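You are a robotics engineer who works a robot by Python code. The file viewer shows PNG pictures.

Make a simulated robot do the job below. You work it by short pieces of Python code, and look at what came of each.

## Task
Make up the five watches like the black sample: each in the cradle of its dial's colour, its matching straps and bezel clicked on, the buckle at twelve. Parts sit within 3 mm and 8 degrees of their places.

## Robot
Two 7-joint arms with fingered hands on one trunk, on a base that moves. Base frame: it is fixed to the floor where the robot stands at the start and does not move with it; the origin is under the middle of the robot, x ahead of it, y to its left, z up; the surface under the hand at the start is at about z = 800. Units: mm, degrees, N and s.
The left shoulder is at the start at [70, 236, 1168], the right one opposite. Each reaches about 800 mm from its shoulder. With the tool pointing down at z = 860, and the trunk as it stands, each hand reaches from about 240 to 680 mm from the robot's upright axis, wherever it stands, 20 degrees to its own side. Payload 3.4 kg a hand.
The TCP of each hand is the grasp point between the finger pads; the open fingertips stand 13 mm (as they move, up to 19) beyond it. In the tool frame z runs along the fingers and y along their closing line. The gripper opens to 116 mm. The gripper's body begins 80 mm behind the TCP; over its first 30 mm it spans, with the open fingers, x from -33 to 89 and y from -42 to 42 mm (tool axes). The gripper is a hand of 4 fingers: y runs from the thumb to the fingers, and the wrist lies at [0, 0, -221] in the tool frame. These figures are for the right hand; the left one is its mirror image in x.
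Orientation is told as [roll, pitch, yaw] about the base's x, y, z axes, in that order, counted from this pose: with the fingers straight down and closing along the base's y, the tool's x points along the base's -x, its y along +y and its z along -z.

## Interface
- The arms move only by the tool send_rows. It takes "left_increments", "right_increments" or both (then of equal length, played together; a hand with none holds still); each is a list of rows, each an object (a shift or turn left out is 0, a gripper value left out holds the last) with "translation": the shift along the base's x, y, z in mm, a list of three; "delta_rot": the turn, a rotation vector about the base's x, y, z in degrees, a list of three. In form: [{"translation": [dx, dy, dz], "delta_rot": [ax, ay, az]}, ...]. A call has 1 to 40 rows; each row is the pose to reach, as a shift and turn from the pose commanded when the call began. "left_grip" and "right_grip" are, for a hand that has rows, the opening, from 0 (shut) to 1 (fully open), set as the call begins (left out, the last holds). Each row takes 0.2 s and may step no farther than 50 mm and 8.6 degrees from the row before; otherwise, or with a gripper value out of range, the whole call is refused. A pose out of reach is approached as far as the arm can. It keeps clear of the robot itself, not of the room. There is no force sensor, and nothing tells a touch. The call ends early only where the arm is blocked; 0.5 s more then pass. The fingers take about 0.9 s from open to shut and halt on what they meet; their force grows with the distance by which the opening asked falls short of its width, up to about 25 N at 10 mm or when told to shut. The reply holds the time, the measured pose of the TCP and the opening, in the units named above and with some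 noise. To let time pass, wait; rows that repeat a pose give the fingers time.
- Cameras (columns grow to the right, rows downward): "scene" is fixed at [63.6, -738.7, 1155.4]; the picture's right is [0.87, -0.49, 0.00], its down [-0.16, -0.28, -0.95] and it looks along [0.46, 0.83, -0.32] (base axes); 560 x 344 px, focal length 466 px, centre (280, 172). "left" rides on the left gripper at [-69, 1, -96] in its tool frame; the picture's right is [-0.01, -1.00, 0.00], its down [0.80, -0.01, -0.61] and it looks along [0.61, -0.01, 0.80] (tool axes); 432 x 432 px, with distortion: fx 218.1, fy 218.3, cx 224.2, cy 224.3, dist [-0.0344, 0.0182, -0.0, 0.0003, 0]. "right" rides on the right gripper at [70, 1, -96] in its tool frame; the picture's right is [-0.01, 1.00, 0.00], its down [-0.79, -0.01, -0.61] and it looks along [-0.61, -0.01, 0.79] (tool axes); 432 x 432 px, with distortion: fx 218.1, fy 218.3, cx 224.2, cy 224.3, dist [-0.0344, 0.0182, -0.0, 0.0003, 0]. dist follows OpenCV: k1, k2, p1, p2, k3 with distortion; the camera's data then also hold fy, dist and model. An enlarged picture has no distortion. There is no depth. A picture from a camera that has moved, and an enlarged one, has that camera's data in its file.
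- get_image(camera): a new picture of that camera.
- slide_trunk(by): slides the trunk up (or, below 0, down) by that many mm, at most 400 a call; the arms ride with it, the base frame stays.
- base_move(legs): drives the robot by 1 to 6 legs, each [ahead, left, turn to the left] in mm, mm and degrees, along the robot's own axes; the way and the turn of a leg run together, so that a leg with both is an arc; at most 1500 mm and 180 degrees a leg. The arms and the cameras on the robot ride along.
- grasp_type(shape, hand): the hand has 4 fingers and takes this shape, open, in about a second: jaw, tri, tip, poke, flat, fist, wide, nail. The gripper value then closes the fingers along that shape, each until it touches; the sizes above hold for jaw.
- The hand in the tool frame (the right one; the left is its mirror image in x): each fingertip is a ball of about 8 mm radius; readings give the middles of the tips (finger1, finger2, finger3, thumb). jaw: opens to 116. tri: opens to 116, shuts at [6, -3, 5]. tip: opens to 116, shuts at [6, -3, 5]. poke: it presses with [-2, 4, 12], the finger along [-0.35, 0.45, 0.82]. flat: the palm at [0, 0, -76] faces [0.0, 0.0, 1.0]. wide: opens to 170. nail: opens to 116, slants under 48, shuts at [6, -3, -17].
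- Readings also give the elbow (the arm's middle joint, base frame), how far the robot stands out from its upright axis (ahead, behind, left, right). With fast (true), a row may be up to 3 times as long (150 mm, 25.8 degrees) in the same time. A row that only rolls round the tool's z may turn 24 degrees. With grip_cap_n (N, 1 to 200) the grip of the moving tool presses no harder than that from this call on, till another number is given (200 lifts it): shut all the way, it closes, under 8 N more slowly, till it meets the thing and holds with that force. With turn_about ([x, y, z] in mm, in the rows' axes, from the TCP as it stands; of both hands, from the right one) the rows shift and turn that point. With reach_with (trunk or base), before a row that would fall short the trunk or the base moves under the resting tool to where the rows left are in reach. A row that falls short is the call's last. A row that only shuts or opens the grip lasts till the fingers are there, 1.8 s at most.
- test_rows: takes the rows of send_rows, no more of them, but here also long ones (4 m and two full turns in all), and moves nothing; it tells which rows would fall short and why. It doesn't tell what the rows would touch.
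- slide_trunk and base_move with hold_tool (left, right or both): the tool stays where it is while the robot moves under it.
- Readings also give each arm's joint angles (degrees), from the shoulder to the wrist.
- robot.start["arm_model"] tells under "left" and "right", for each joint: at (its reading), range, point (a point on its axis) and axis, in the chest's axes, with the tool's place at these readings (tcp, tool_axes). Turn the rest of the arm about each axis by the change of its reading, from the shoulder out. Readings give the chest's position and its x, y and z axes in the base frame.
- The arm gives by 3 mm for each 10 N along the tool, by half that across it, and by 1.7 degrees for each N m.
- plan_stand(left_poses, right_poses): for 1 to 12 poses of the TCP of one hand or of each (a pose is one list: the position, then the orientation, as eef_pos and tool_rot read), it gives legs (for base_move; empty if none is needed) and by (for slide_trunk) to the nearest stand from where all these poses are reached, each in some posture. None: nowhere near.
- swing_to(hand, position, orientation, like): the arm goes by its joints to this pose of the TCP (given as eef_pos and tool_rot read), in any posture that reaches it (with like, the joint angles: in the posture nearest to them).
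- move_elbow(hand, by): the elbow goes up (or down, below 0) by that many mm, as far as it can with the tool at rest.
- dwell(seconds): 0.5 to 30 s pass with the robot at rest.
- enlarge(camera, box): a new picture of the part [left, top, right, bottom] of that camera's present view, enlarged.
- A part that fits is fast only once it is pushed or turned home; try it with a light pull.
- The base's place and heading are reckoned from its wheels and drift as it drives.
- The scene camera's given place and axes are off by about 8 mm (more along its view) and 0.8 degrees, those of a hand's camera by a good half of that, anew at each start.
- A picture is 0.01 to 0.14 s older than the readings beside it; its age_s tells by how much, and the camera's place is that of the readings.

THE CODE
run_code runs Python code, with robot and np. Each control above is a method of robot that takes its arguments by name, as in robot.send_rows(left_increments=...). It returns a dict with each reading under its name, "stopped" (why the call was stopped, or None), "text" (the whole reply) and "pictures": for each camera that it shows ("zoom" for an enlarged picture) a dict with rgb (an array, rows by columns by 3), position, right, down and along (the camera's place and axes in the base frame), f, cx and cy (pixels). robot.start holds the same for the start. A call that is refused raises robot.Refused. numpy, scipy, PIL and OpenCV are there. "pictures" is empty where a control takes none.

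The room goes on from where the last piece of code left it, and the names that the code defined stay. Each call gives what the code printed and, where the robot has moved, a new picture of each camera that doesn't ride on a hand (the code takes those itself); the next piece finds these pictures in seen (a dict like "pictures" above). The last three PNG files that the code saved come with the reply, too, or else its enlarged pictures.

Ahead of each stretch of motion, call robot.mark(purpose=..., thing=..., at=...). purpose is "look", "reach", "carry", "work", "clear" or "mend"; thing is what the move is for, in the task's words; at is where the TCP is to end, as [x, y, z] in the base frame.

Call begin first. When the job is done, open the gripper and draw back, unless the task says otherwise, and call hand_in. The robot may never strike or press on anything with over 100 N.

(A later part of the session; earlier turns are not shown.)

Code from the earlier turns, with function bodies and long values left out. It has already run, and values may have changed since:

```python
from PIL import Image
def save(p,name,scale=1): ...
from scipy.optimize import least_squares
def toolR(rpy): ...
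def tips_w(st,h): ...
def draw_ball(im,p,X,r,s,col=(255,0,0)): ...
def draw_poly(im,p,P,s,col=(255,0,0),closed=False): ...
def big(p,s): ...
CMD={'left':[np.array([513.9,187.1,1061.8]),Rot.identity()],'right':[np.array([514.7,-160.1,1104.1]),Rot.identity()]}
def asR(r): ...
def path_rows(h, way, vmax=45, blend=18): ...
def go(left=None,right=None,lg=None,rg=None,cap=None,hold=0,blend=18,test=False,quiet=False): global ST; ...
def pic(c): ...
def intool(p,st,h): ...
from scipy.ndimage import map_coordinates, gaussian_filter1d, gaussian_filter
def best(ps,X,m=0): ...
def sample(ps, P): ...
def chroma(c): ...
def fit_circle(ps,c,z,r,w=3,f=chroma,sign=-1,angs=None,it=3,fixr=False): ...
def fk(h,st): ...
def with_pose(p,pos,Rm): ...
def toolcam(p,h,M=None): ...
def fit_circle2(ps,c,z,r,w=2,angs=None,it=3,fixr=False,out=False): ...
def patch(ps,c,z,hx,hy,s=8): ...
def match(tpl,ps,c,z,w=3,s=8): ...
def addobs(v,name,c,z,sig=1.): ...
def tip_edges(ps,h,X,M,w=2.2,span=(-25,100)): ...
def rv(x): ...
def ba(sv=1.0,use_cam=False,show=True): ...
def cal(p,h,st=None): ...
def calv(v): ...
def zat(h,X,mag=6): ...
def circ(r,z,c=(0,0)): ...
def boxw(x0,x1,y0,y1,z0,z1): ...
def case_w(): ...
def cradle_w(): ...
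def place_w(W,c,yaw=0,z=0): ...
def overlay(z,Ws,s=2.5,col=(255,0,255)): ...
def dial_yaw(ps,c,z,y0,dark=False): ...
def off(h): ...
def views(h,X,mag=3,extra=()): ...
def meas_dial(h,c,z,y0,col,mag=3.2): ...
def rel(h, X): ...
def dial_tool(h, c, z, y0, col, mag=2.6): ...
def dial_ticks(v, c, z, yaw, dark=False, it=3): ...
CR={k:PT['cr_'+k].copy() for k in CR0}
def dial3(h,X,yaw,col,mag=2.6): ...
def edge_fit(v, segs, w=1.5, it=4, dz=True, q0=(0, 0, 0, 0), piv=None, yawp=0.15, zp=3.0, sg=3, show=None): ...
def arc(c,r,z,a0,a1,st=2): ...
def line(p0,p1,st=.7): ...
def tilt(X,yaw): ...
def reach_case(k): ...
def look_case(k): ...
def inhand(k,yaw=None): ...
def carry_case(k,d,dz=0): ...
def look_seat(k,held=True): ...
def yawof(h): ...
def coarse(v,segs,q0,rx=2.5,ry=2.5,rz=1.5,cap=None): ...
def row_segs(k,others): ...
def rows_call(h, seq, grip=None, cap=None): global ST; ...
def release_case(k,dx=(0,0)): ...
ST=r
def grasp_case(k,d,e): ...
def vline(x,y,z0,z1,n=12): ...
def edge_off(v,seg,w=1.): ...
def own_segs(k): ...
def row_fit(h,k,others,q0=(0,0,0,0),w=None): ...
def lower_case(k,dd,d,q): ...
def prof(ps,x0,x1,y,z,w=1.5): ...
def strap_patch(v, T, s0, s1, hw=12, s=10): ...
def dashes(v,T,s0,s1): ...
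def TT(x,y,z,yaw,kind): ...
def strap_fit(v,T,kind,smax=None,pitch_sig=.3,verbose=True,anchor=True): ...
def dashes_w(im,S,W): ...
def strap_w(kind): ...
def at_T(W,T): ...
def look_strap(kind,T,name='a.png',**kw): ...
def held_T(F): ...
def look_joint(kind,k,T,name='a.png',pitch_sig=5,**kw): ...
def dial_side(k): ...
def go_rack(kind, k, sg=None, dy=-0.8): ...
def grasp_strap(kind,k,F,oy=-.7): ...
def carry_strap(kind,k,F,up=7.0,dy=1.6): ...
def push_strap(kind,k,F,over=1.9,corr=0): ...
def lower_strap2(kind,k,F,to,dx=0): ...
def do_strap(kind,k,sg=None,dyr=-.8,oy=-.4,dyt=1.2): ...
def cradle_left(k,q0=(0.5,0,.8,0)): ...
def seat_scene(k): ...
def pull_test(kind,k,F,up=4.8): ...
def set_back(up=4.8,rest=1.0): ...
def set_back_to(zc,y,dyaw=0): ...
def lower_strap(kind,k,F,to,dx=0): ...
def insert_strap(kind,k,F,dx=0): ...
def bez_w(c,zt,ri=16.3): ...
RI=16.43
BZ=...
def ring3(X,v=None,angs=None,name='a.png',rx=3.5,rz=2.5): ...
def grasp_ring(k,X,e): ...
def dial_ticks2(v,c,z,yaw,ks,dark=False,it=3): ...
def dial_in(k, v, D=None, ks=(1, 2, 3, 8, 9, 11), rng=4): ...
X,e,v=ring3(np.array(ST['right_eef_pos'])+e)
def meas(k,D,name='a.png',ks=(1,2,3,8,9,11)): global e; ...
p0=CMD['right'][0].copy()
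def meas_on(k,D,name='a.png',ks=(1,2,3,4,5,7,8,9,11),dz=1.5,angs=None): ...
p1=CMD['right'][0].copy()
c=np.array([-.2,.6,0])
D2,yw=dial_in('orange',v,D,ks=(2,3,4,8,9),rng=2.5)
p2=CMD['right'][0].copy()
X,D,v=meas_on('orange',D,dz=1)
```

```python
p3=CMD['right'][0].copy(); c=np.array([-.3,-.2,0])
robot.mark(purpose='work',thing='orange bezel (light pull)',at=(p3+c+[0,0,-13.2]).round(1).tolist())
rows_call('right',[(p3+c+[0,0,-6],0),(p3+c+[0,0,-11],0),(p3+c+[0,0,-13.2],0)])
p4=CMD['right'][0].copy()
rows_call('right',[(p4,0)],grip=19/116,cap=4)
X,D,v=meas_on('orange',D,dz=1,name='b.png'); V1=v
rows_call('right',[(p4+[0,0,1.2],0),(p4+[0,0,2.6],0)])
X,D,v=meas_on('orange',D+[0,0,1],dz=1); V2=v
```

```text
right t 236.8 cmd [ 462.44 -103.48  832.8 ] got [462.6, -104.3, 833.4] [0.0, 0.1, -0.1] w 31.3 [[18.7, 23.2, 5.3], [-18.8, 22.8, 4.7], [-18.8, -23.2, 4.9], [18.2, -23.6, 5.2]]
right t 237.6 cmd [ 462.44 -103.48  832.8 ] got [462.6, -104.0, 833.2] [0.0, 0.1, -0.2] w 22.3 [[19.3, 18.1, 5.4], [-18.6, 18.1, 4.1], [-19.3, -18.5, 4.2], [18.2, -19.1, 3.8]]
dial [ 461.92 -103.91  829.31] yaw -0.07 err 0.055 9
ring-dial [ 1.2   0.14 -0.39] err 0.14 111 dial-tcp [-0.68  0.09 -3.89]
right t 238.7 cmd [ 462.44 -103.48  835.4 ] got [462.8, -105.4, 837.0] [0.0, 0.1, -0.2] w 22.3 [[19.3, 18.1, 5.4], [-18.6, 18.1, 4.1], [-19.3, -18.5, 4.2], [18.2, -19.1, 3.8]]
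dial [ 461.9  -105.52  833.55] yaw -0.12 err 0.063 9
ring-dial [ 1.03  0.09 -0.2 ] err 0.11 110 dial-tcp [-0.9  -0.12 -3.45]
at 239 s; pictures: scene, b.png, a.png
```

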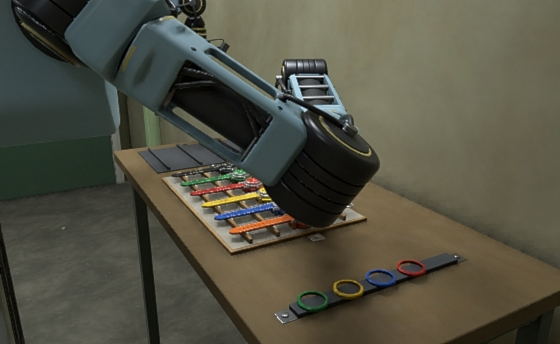

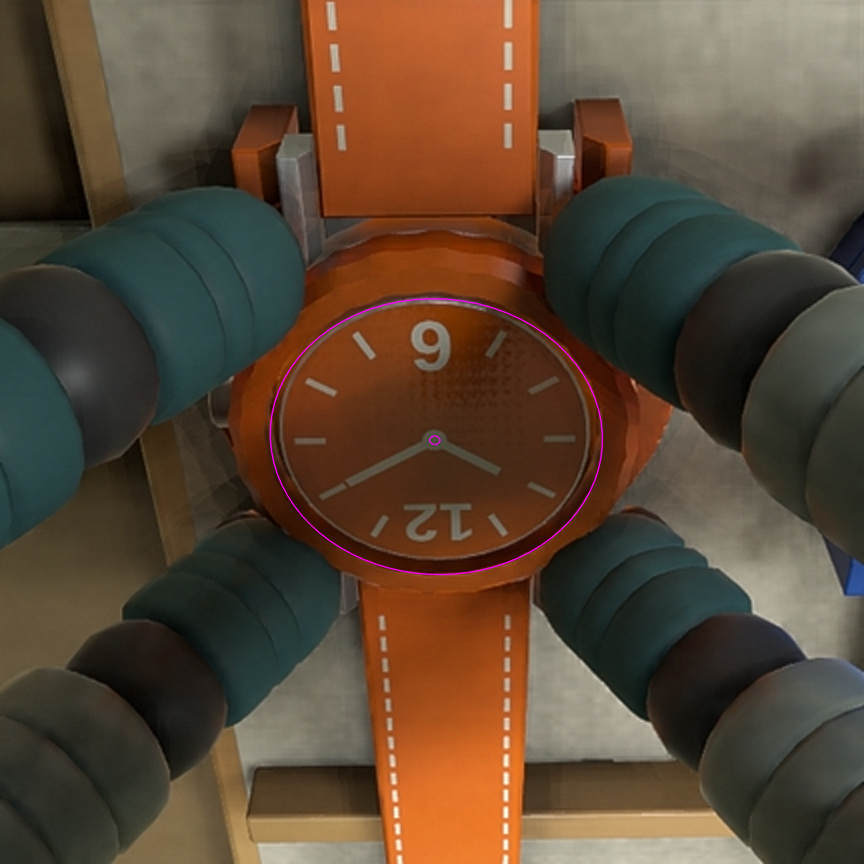

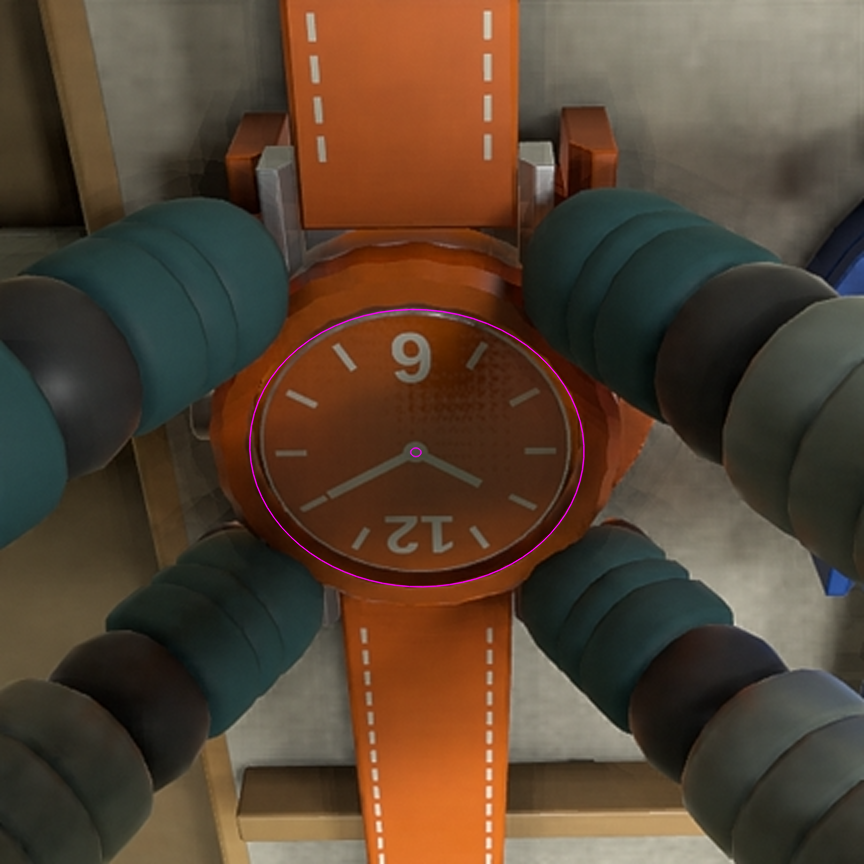

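```python
rows_call('right',[(p4+[0,.5,1.0],0),(p4+[0,.5,-.5],0)])
v=views('right',D-[0,0,3],2.8); D,yw=dial_in('orange',v,D-[0,0,3.5],ks=(1,2,3,4,5,7,8,9,11)); save(v[0],'b.png',2)
print('posts',row_fit('right','orange',['blue'])[0])
```

```text
right t 239.4 cmd [ 462.44 -102.98  832.3 ] got [463.2, -103.3, 833.1] [0.0, 0.1, -0.1] w 22.3 [[19.3, 18.1, 5.4], [-18.6, 18.1, 4.1], [-19.3, -18.5, 4.2], [18.2, -19.1, 3.8]]
dial [ 462.55 -103.43  829.29] yaw 0.12 err 0.069 9
posts (array([-0.36, -0.65,  1.36,  0.01]), 0.082, 533, 670)
at 239 s; pictures: scene, b.png
```

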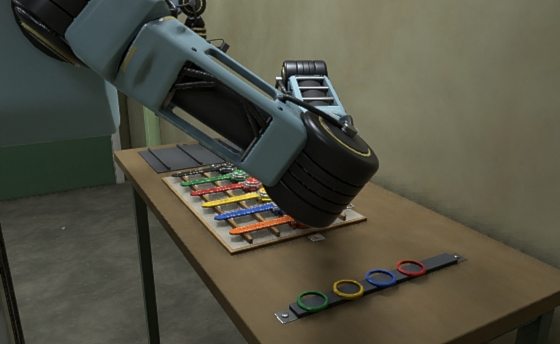

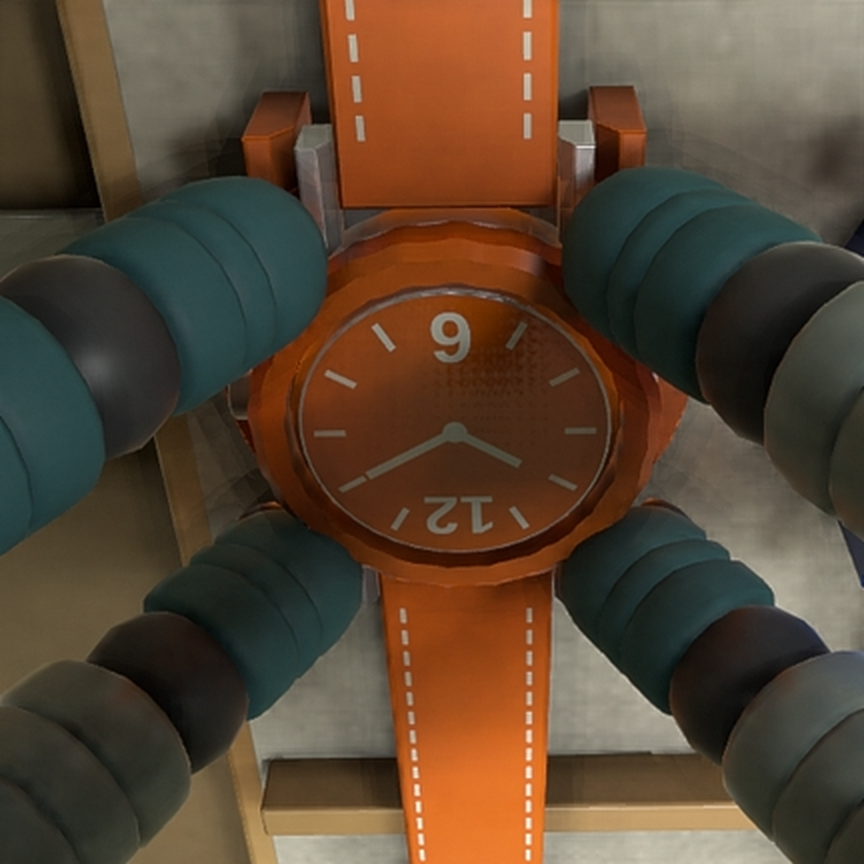

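```python
p=CMD['right'][0].copy()
robot.mark(purpose='clear',thing='orange watch',at=(p+[0,0,12]).round(1).tolist())
rows_call('right',[(p,0),(p+[0,0,3],0),(p+[0,0,12],0)],grip=40/116)
def reach_ring(k,via):
    t=np.array([BZ[k][0]+.3,BZ[k][1],827.0])
    robot.mark(purpose='reach',thing=k+' bezel',at=[*t[:2].round(1).tolist(),816.0])
    go(right=via+[(t+[0,10,30],0),(t,0,70)],rg=40/116)
    return ring3(BZ[k]+[0,0,1.3])
X,e,v=reach_ring('red',[(p+[3,-8,28],0)])
```

```text
right t 241.2 cmd [ 462.44 -102.98  844.3 ] got [463.0, -103.8, 845.1] [0.0, 0.1, -0.2] w 41.3 [[18.9, 28.4, 5.5], [-19.5, 28.0, 3.7], [-19.1, -27.8, 5.8], [18.4, -27.5, 4.0]]
right t 243.7 cmd [ 519. -313.  827.] got [519.6, -315.8, 826.5] [0.0, 0.1, -0.2] w 41.3 [[18.9, 28.4, 5.5], [-19.5, 28.0, 3.7], [-19.1, -27.8, 5.8], [18.4, -27.5, 4.0]]
ring top [ 517.08 -313.52  814.51] rel [ -2.52   2.28 -11.99] err 0.056 116
at 244 s; pictures: scene, a.png
```

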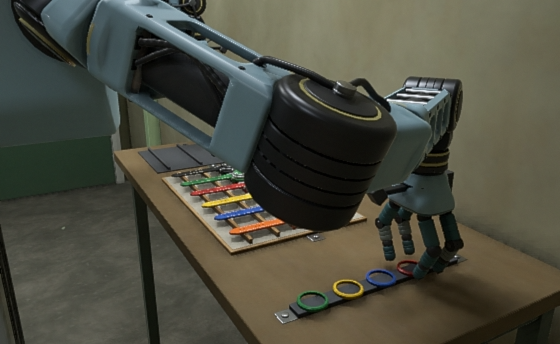

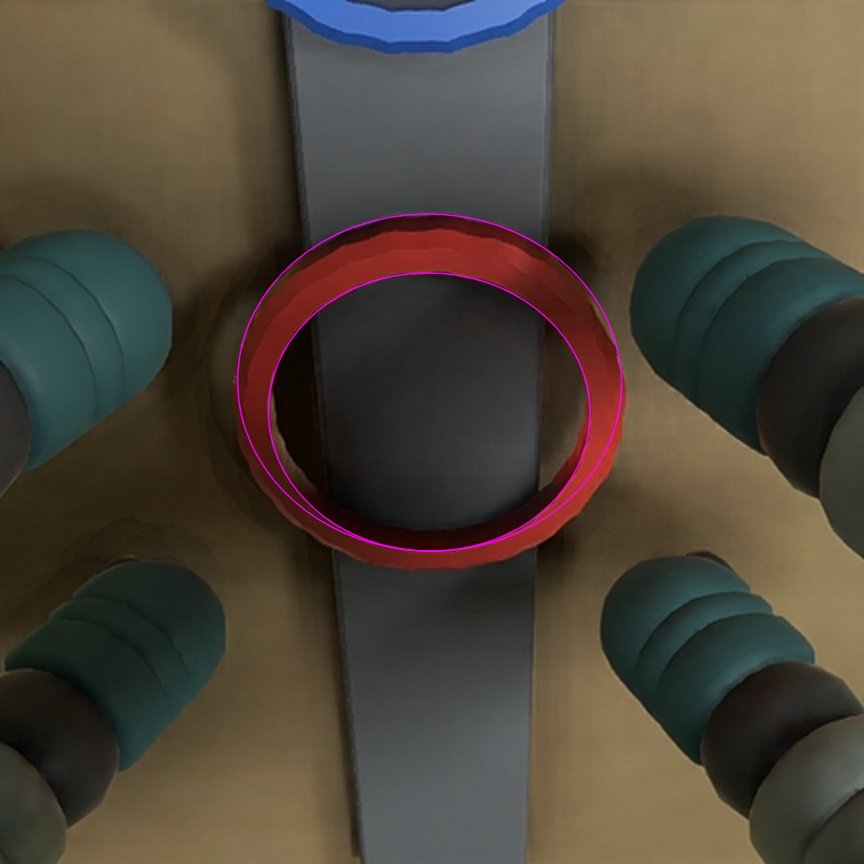

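```python
def grasp_ring2(k,X,e):
    p=CMD['right'][0].copy(); tx=.6*(X[:2]+[.6,-.1])+.4*(p[:2]+e[:2]+[.6,-.1])
    c=np.array([*(tx-p[:2]),0]); dz=e[2]+1.9
    rows_call('right',[(p+c+[0,0,dz*.3],0),(p+c+[0,0,dz*.75],0),(p+c+[0,0,dz],0)],grip=35/116)
    X,e,v=ring3(X)
    assert -2.9<e[2]<-.6 and np.abs(e[:2]+[.6,0]).max()<2.2,'off'
    p=CMD['right'][0].copy()
    rows_call('right',[(p+[.4*(e[0]+.6),.4*e[1],0],0)]*2,grip=20/116,cap=4)
    X,e,v=ring3(X); return X,e
X,e=grasp_ring2('red',X,e)
```

```text
right t 244.8 cmd [ 517.44 -312.5   816.91] got [517.7, -312.9, 816.3] [0.0, 0.1, -0.2] w 34.4 [[18.6, 25.8, 3.9], [-20.2, 26.7, 5.0], [-18.8, -25.7, 5.3], [17.6, -25.7, 4.9]]
ring top [ 517.9 -312.8  814.1] rel [ 0.2  0.1 -2.2] err 0.054 115
right t 246.2 cmd [ 517.76 -312.46  816.91] got [517.3, -313.3, 818.2] [0.0, 0.1, -0.1] w 21.6 [[19.0, 15.1, 2.4], [-19.1, 19.7, 4.0], [-18.5, -14.7, 2.3], [19.6, -17.1, 3.8]]
ring top [ 516.58 -312.99  816.78] rel [-0.72  0.31 -1.42] err 0.052 102
at 246 s; pictures: scene, a.png
```

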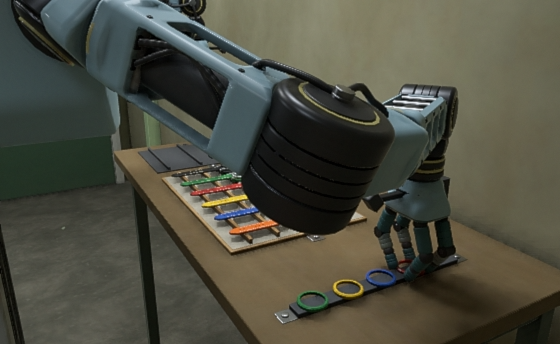

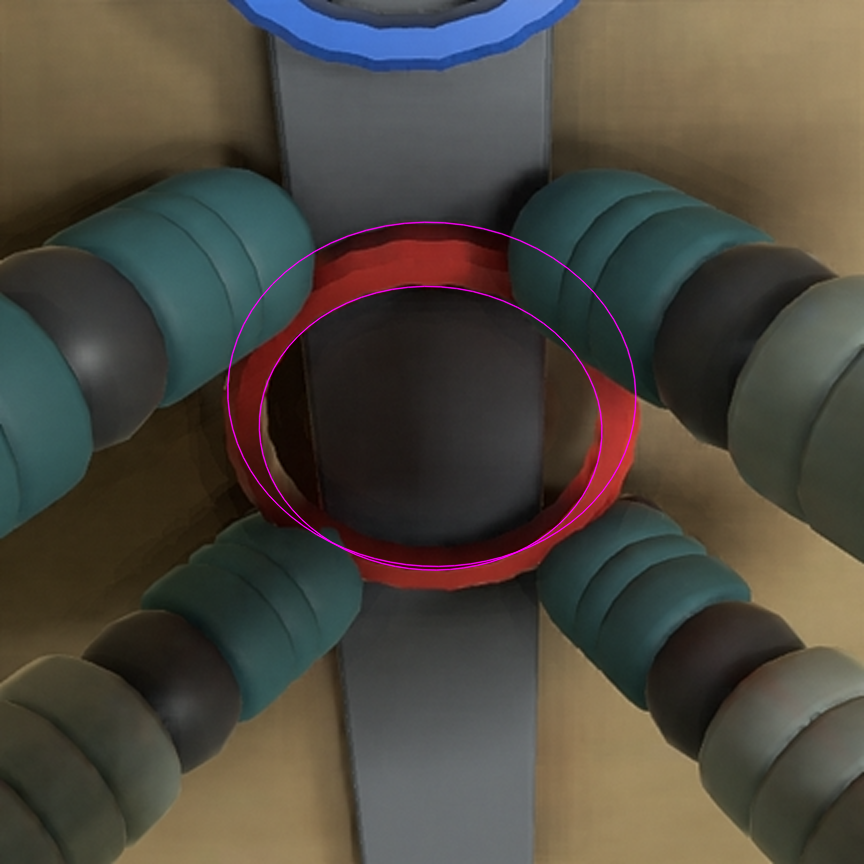

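```python
z=zat('scene',BZ['red'],6); save(z,'b.png',1.6)
z=zat('right',X,2.8); save(z,'a.png',2)
r=robot.get_image(camera='right'); print({k:r[k] for k in r if k.startswith('right_')})
```

```text
{}
at 246 s; pictures: b.png, a.png
```

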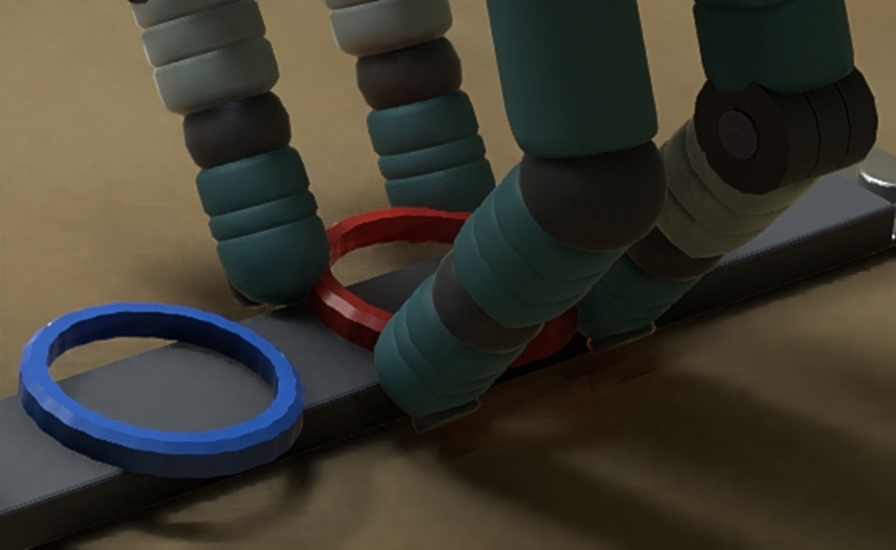

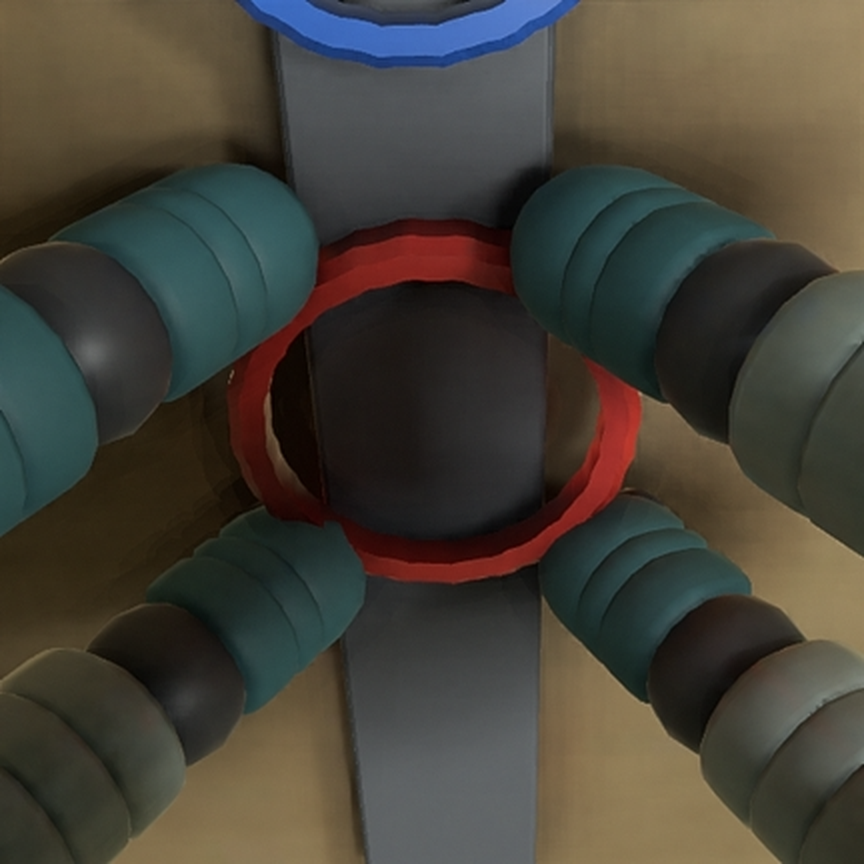

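```python
def ring_tilt(vs,X,sel,it=4,w=1.2):
    q=np.array([*X,0,0.])
    def pts(q,a,r,dz):
        Rr=rv([q[3],q[4],0]); n=np.stack([np.cos(a),np.sin(a),0*a],1); return q[:3]+(r*n+[0,0,dz])@Rr.T, n@Rr.T
    for k in range(it):
        obs=[]
        for j,angs,r,dz in sel:
            a=np.radians(np.array(angs,float)); P,N=pts(q,a,r,dz); ts=np.arange(-w,w+.01,.04); S=P[:,None]+ts[None,:,None]*N[:,None]
            g=np.linalg.norm(gaussian_filter1d(np.log(sample([vs[j]],S)+15),3,axis=1,order=1),axis=-1); g=np.nan_to_num(g); i=g.argmax(1); ok=(i>1)&(i<len(ts)-2)
            obs.append((vs[j]['position'],S[np.arange(len(a)),i][ok],r,dz))
        def f(q):
            Rr=rv([q[3],q[4],0]); out=[]
            for o,E,r,dz in obs:
                ol=(o-q[:3])@Rr; El=(E-q[:3])@Rr; Y=ol+(El-ol)*((dz-ol[2])/(El[:,2]-ol[2]))[:,None]; out.append(np.linalg.norm(Y[:,:2],axis=1)-r)
            return np.concatenate(out)
        s=least_squares(f,q,loss='cauchy',f_scale=.1); q=s.x; w=max(w*.6,.45)
    return q,np.median(np.abs(s.fun)),pts
q,er,pts=ring_tilt([z],X,[(0,list(range(165,262,2))+list(range(62,110,2))+list(range(-90,-50,2))+list(range(-15,62,2)),RI,0)])
print(q,er,q[:3]-z['tcp'])
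a=np.radians(np.arange(0,361,4))
Image.fromarray(overlay(z,[pts(q,a,RI,0)[0],pts(q,a,20.2,-5)[0]],2)).save('a.png')
zs=zat('scene',BZ['red'],6)
Image.fromarray(overlay(zs,[circ(RI,812.7,BZ['red']),circ(RI,812.7,BZ['blue']),circ(20.2,807.7,BZ['red']),circ(20.2,807.7,BZ['blue'])],1.8)).save('b.png')
```

```text
[ 516.76 -312.98  816.45   -0.98   -0.63] 0.07434433761067183 [-0.54  0.32 -1.75]
at 246 s; pictures: a.png, b.png
```

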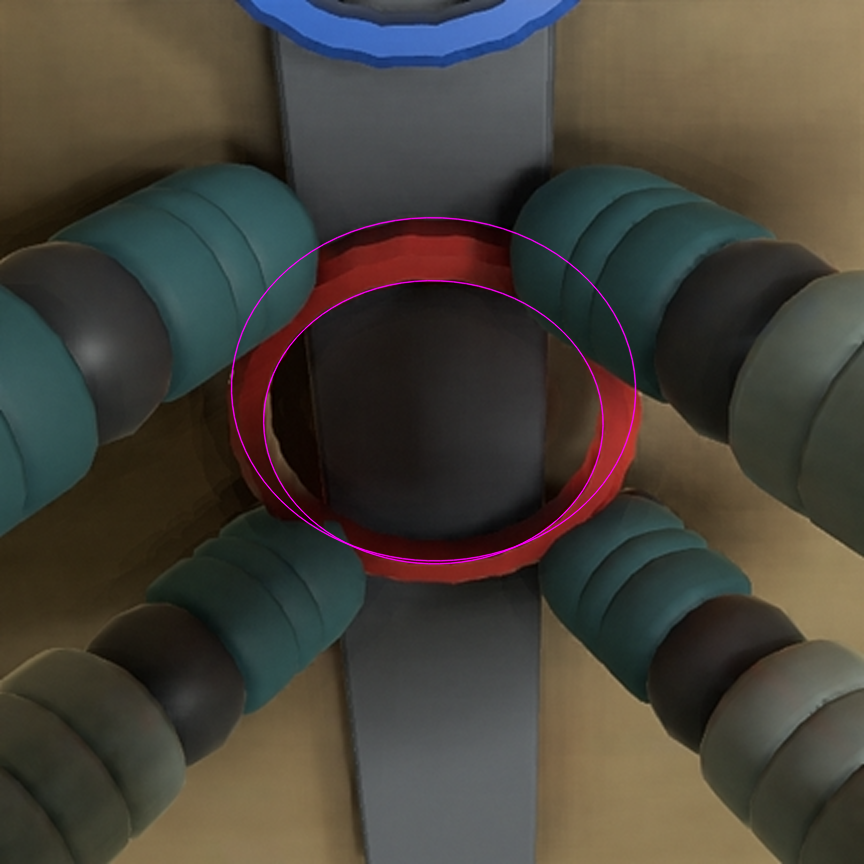

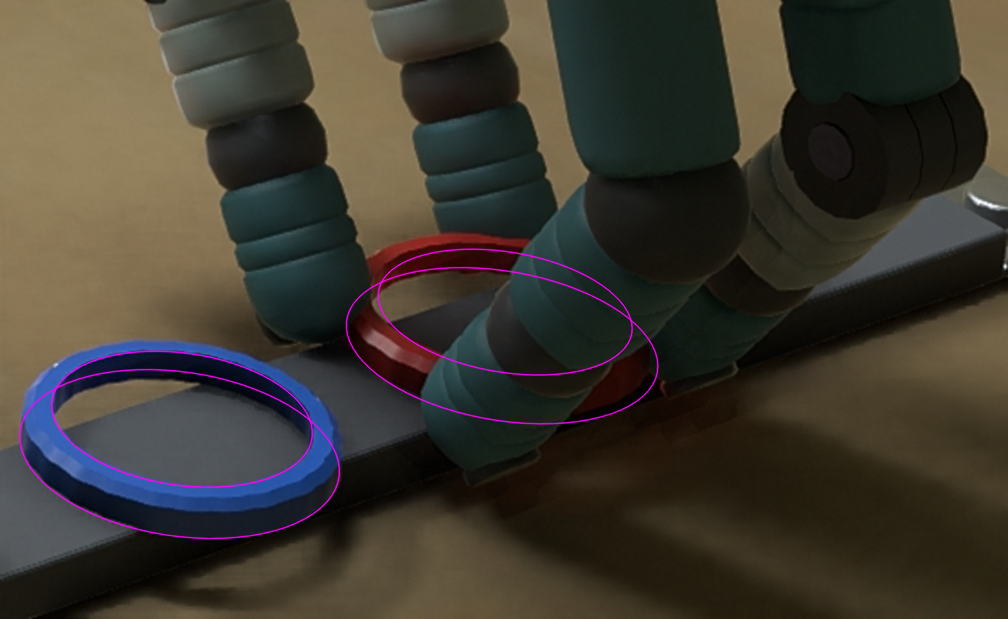

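```python
k='red'
robot.mark(purpose='carry',thing='red bezel',at=[463.2,88.6,833.0])
p=CMD['right'][0].copy()
rows_call('right',[(p+[0,0,2],0),(p+[0,0,6],0),(p+[0,0,14],0)])
X,e,v=ring3(np.array(ST['right_eef_pos'])+e)
SEL=[(0,list(range(165,262,2))+list(range(62,110,2))+list(range(-90,-50,2))+list(range(-15,62,2)),RI,0)]
q,er,pts=ring_tilt(v,X,SEL); print(q,er)
```

```text
right t 247.4 cmd [ 517.76 -312.46  830.91] got [516.5, -311.2, 832.1] [0.0, 0.1, -0.2] w 20.9 [[19.3, 15.7, 3.8], [-19.1, 19.7, 4.0], [-18.5, -14.7, 2.3], [19.6, -17.1, 3.8]]
ring top [ 515.93 -310.81  830.55] rel [-0.57  0.39 -1.55] err 0.198 103
[ 515.89 -310.63  830.23   -3.38   -2.09] 0.07341413991899337
at 247 s; pictures: scene, a.png
```

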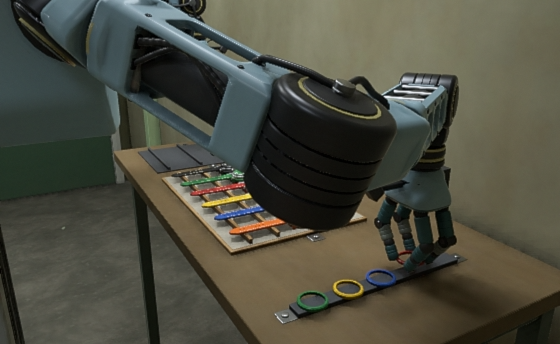

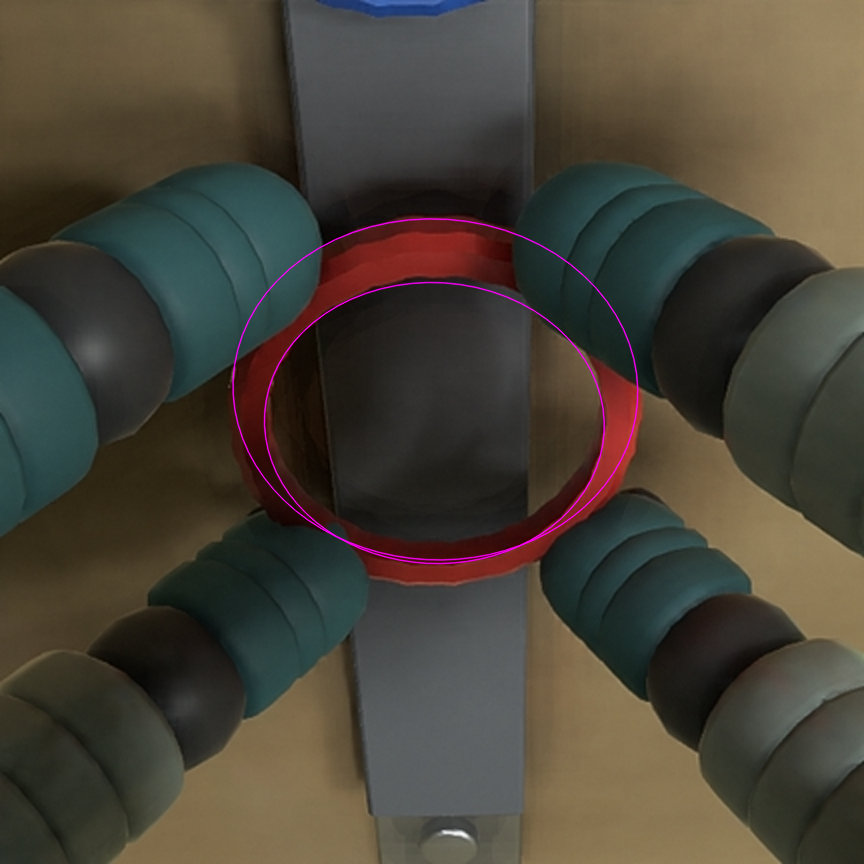

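```python
robot.mark(purpose='mend',thing='red bezel',at=(p+[0,0,.5]).round(1).tolist())
rows_call('right',[(p+[0,0,7],0),(p+[0,0,2.5],0),(p+[0,0,.3],0)])
rows_call('right',[(p+[0,0,.3],0)],grip=29/116)
X,e,v=ring3(np.array(ST['right_eef_pos'])+[-.5,.3,-2.5])
q,er,pts=ring_tilt(v,X,SEL); print(q,er)
```

```text
right t 248.6 cmd [ 517.76 -312.46  817.21] got [516.9, -312.1, 819.1] [0.0, 0.1, -0.2] w 19.7 [[19.3, 15.7, 3.8], [-19.1, 19.7, 4.0], [-19.4, -15.4, 3.6], [17.4, -17.4, 4.6]]
right t 249.6 cmd [ 517.76 -312.46  817.21] got [516.9, -312.1, 819.1] [0.0, 0.1, -0.1] w 28.7 [[18.2, 21.1, 3.7], [-19.2, 21.9, 5.0], [-18.7, -20.9, 3.8], [18.6, -21.4, 4.9]]
ring top [ 516.31 -311.57  815.76] rel [-0.59  0.53 -3.34] err 0.052 117
[ 516.49 -311.61  815.51    0.01   -0.11] 0.07018650435244211
at 250 s; pictures: scene, a.png
```

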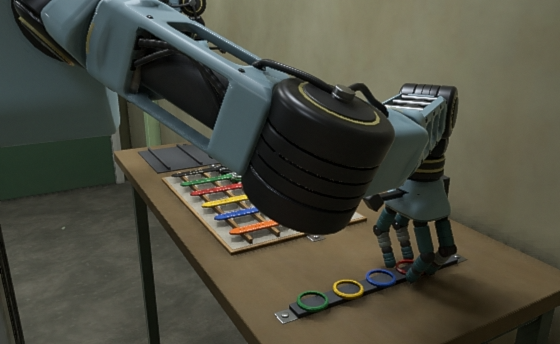

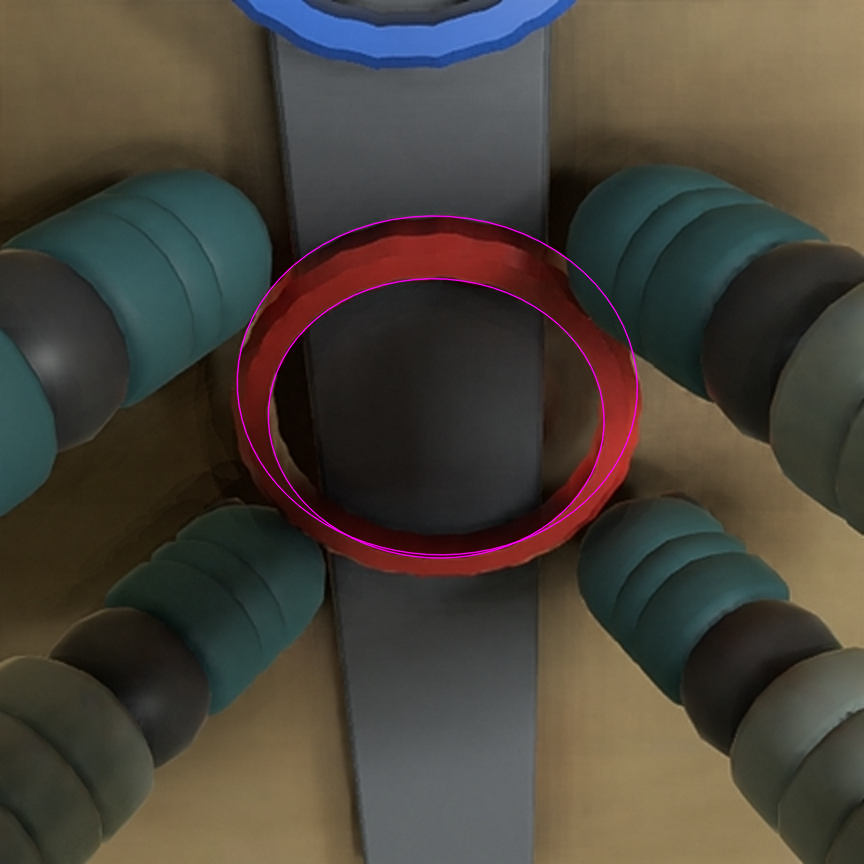

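```python
p=CMD['right'][0].copy()
rows_call('right',[(p+[0,.1,-.7],0)]*2,grip=22/116,cap=4)
X,e,v=ring3(np.array(ST['right_eef_pos'])+[-.5,.3,-2.2])
q,er,pts=ring_tilt(v,X,SEL); print(q,er)
```

```text
right t 250.5 cmd [ 517.76 -312.36  816.51] got [517.0, -312.1, 819.1] [0.0, 0.1, -0.2] w 23.3 [[19.5, 18.7, 4.3], [-19.4, 17.4, 3.6], [-18.8, -17.6, 4.4], [18.7, -17.6, 4.6]]
ring top [ 516.07 -312.32  816.07] rel [-0.93 -0.22 -3.03] err 0.089 110
[ 516.13 -312.36  815.98    0.43    0.01] 0.07800447887997208
at 251 s; pictures: scene, a.png
```

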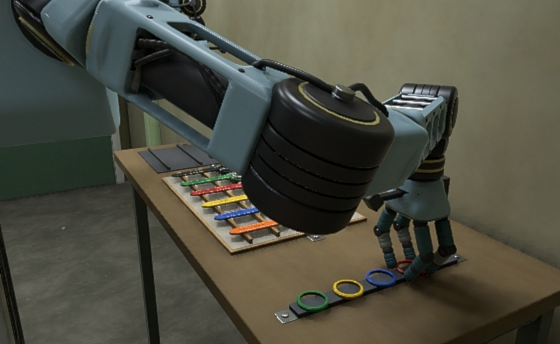

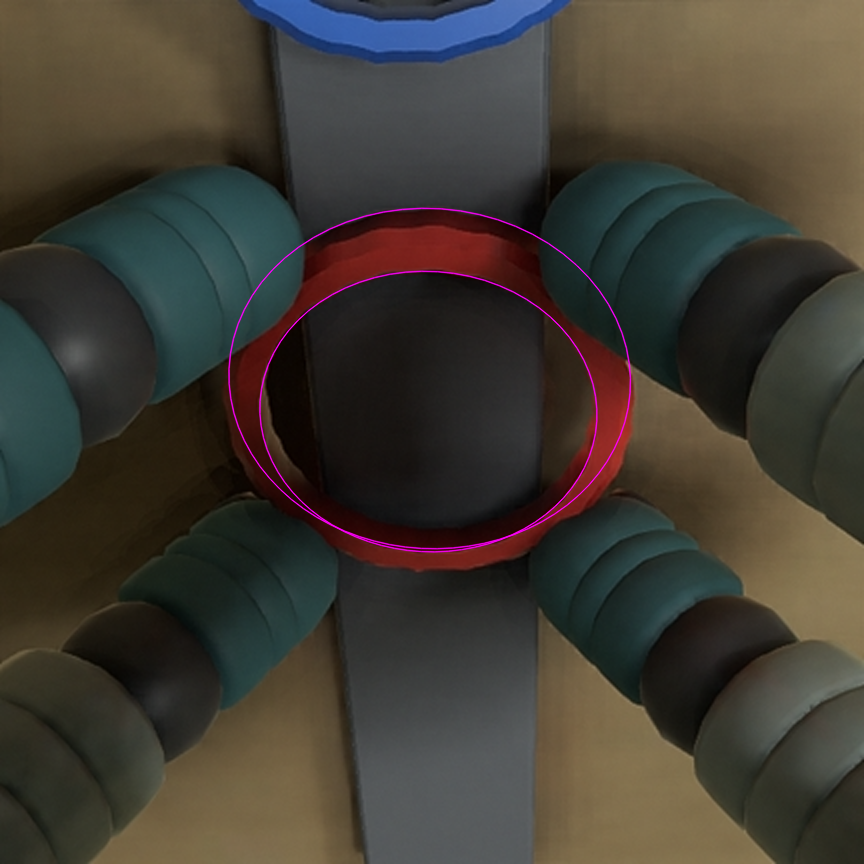

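```python
def lift_carry(k,zh=840.5):
    global e
    robot.mark(purpose='carry',thing=k+' bezel',at=[round(CR[k][0]+.7,1),round(CR[k][1]-.2,1),833.0])
    p=CMD['right'][0].copy()
    rows_call('right',[(p+[0,0,2],0),(p+[0,0,6],0),(p+[0,0,14],0)])
    X,e,v=ring3(np.array(ST['right_eef_pos'])+e)
    q,er,pts=ring_tilt(v,X,SEL); print('tilt',q[3:],er)
    assert np.abs(q[3:]).max()<2.2 and -3.7<e[2]<-.8,'hold'
    tgt=np.array([CR[k][0]-e[0]-.2,CR[k][1]-e[1]-1.0,zh]); p=CMD['right'][0].copy()
    go(right=[(np.array([p[0]+.06*(tgt[0]-p[0]),p[1]+18,862]),0),(np.array([tgt[0]+.04*(p[0]-tgt[0]),tgt[1]-14,864]),0),(tgt,0,50)])
    return meas(k,np.array([*CR[k][:2],829.]))
X,D,v=lift_carry('red')
```

```text
right t 251.7 cmd [ 517.76 -312.36  830.51] got [516.9, -312.1, 830.7] [0.0, 0.1, -0.2] w 23.4 [[18.9, 18.7, 3.9], [-19.4, 17.4, 3.6], [-18.5, -19.7, 4.2], [19.1, -19.5, 3.9]]
ring top [ 516.04 -312.16  827.16] rel [-0.86 -0.06 -3.54] err 0.096 102
tilt [1.13 0.17] 0.08044481023116923
right t 255.5 cmd [463.15  87.9  840.5 ] got [462.3, 87.5, 842.6] [0.0, 0.1, -0.2] w 23.6 [[18.9, 18.7, 3.9], [-19.4, 17.4, 3.6], [-18.5, -19.7, 4.2], [19.1, -19.5, 3.9]]
ring top [460.88  87.45 838.5 ] rel [-1.42 -0.05 -4.1 ] err 0.142 109
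dial [462.39  88.44 829.6 ] yaw 0.22 err 0.055 6
ring-dial [-1.51 -0.99  8.9 ]
at 256 s; pictures: scene, a.png
```

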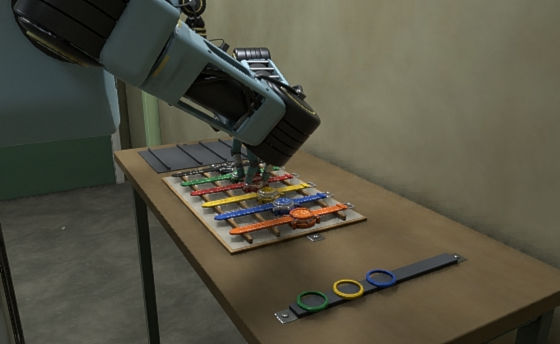

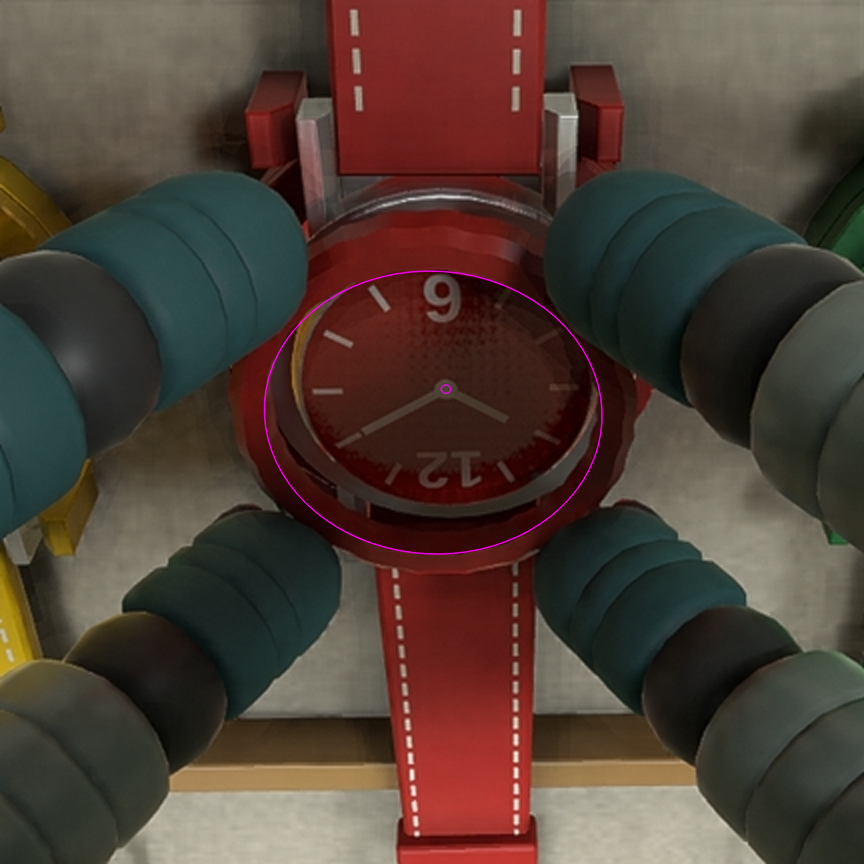

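```python
q,er,pts=ring_tilt(v,X,SEL); print('tilt',q,er)
p=CMD['right'][0].copy(); d=np.array([.7,.75,-2.4])
rows_call('right',[(p+d,0)])
X,D,v=meas('red',D)
q,er,pts=ring_tilt(v,X,SEL); print('tilt',q,er,q[:3]-D)
```

```text
tilt [461.36  87.15 837.79   2.3   -0.54] 0.07465295092942803
right t 256.3 cmd [463.85  88.65 838.1 ] got [463.5, 87.4, 839.8] [0.0, 0.1, -0.1] w 21.3 [[18.5, 17.5, 4.3], [-19.4, 17.4, 3.6], [-18.8, -18.3, 4.3], [18.8, -18.0, 5.3]]
ring top [461.04  87.67 837.71] rel [-2.46  0.27 -2.09] err 0.2 103
dial [462.49  88.28 829.91] yaw -0.23 err 0.056 5
ring-dial [-1.45 -0.61  7.8 ]
tilt [463.96  88.31 832.13  -4.95  -8.84] 0.10646141568707002 [1.47 0.03 2.22]
at 256 s; pictures: scene, a.png
```

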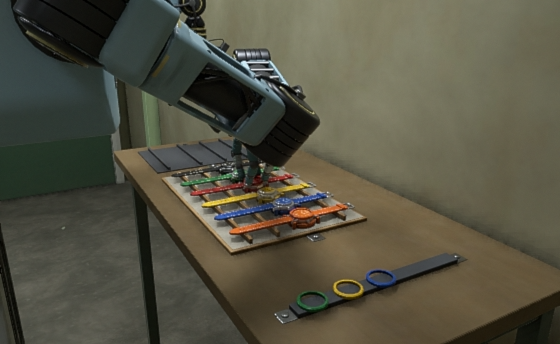

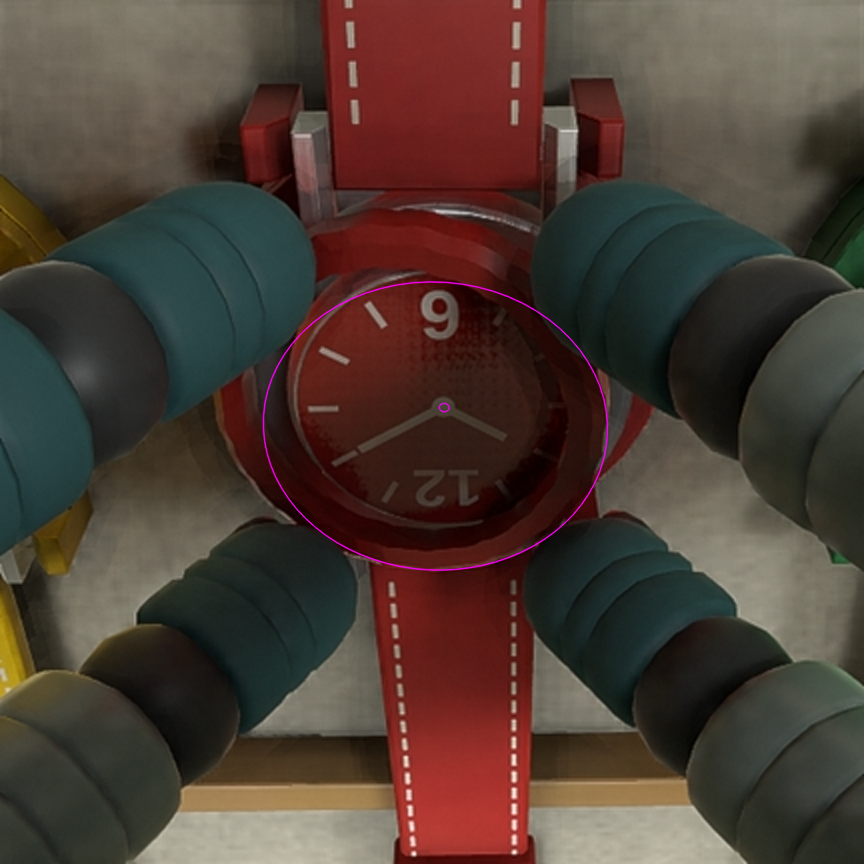

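```python
z=zat('right',D,3.4); save(z,'a.png',2)
zs=zat('scene',CR['red']+[0,0,12],6); save(zs,'b.png',2)
im=np.clip((z['rgb']/255.)**.6*255*1.15,0,255).astype(np.uint8); Image.fromarray(im).resize((864,864),Image.LANCZOS).save('a.png')
```

```text
at 256 s; pictures: b.png, a.png
```

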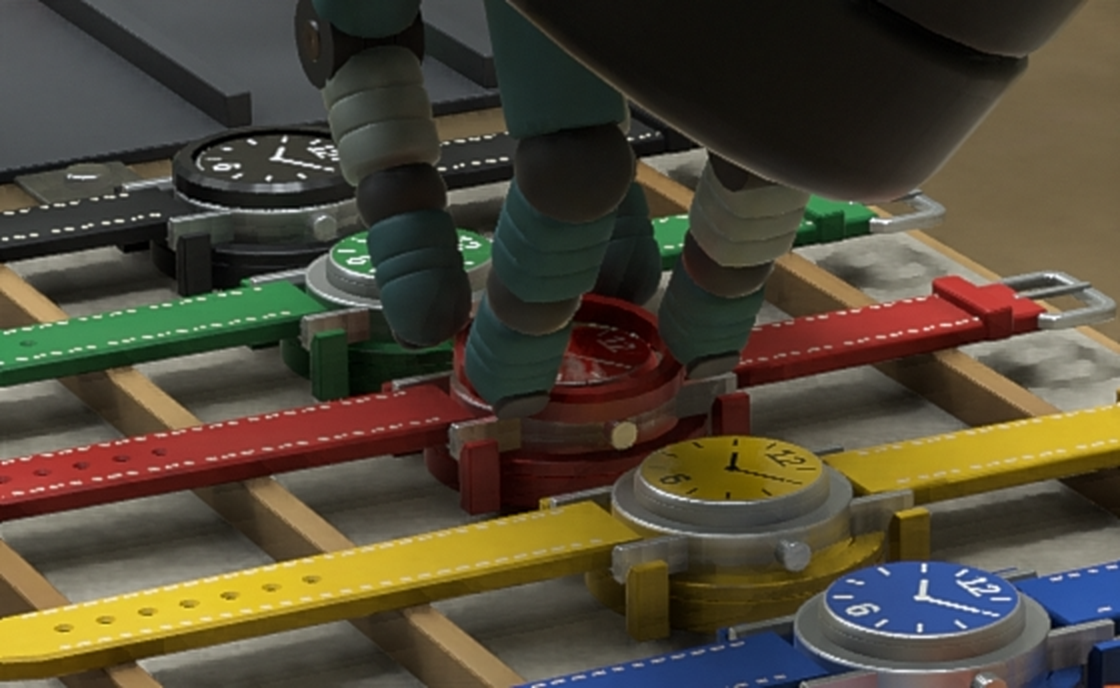

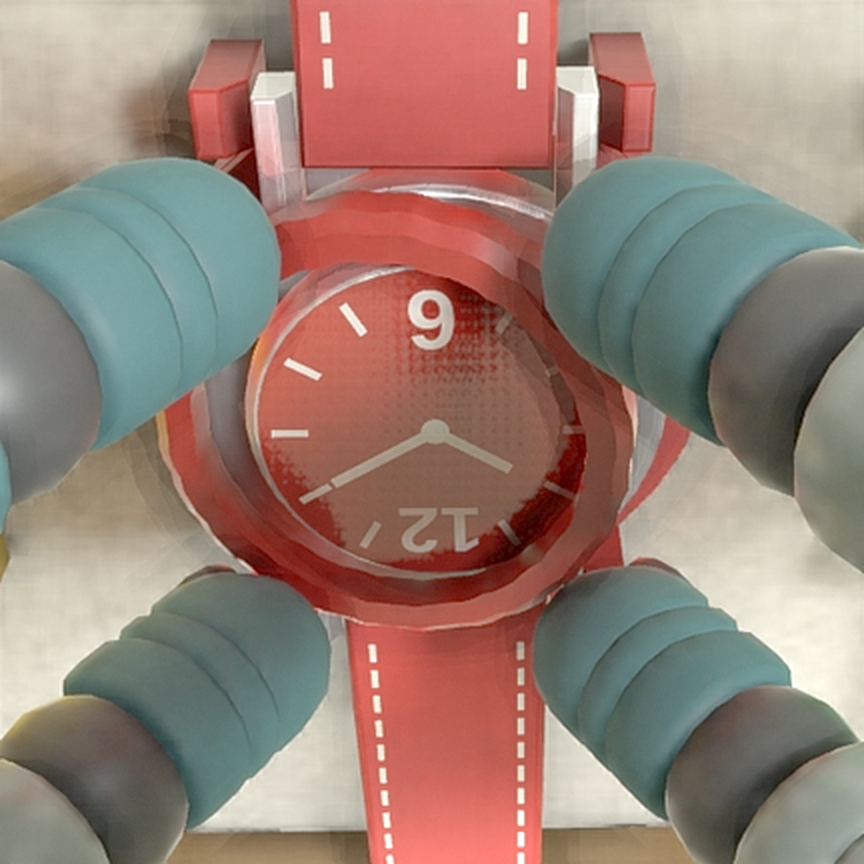

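```python
p=CMD['right'][0].copy(); t=p+[-.2,.5,-5.7]
robot.mark(purpose='mend',thing='red bezel',at=t.round(1).tolist())
rows_call('right',[(p,0),(p+[-.1,.3,-2.5],0),(t,0)],grip=37/116)
v=views('right',D,2.8); D,yw=dial_in('red',v,D,ks=(1,2,3,4,7,8,9,11)); print('dial-tcp',D-v[0]['tcp'])
def bright(z,name,s=2):
    im=np.clip((z['rgb']/255.)**.6*255*1.1,0,255).astype(np.uint8); Image.fromarray(im).resize((int(im.shape[1]*s),int(im.shape[0]*s)),Image.LANCZOS).save(name)
bright(v[0],'a.png')
```

```text
right t 257.7 cmd [463.65  89.15 832.4 ] got [463.0, 90.0, 832.6] [0.0, 0.1, -0.2] w 37.1 [[19.1, 26.6, 3.5], [-19.3, 25.9, 5.6], [-19.5, -26.8, 5.3], [19.2, -26.8, 4.6]]
dial [462.3   89.24 828.81] yaw 0.09 err 0.06 7
dial-tcp [-0.7  -0.76 -3.79]
at 258 s; pictures: scene, a.png
```

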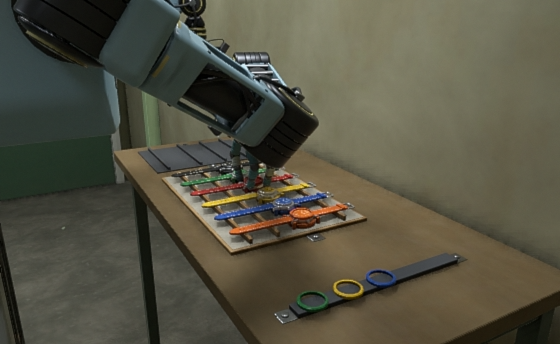

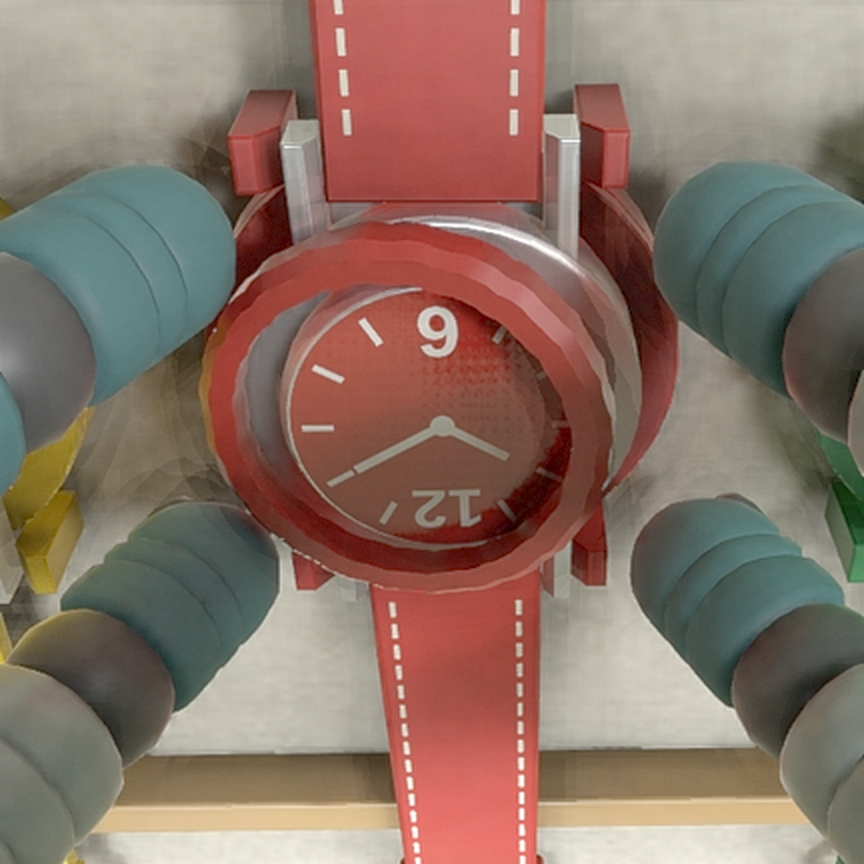

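```python
p=CMD['right'][0].copy()
rows_call('right',[(p,0)],grip=25/116,cap=4)
X,D,v=meas_on('red',D,dz=1.5,ks=(1,2,3,4,7,8,9,11)); bright(v[0],'b.png')
```

```text
right t 258.9 cmd [463.65  89.15 832.4 ] got [463.0, 89.8, 832.6] [0.0, 0.1, -0.1] w 24.2 [[18.9, 20.0, 4.1], [-18.8, 20.4, 4.9], [-19.4, -21.2, 4.9], [18.4, -21.2, 5.3]]
dial [462.39  89.72 828.71] yaw 0.27 err 0.035 8
ring-dial [ 1.47  0.02 -0.93] err 0.103 108 dial-tcp [-0.61 -0.08 -3.89]
at 259 s; pictures: scene, a.png, b.png
```

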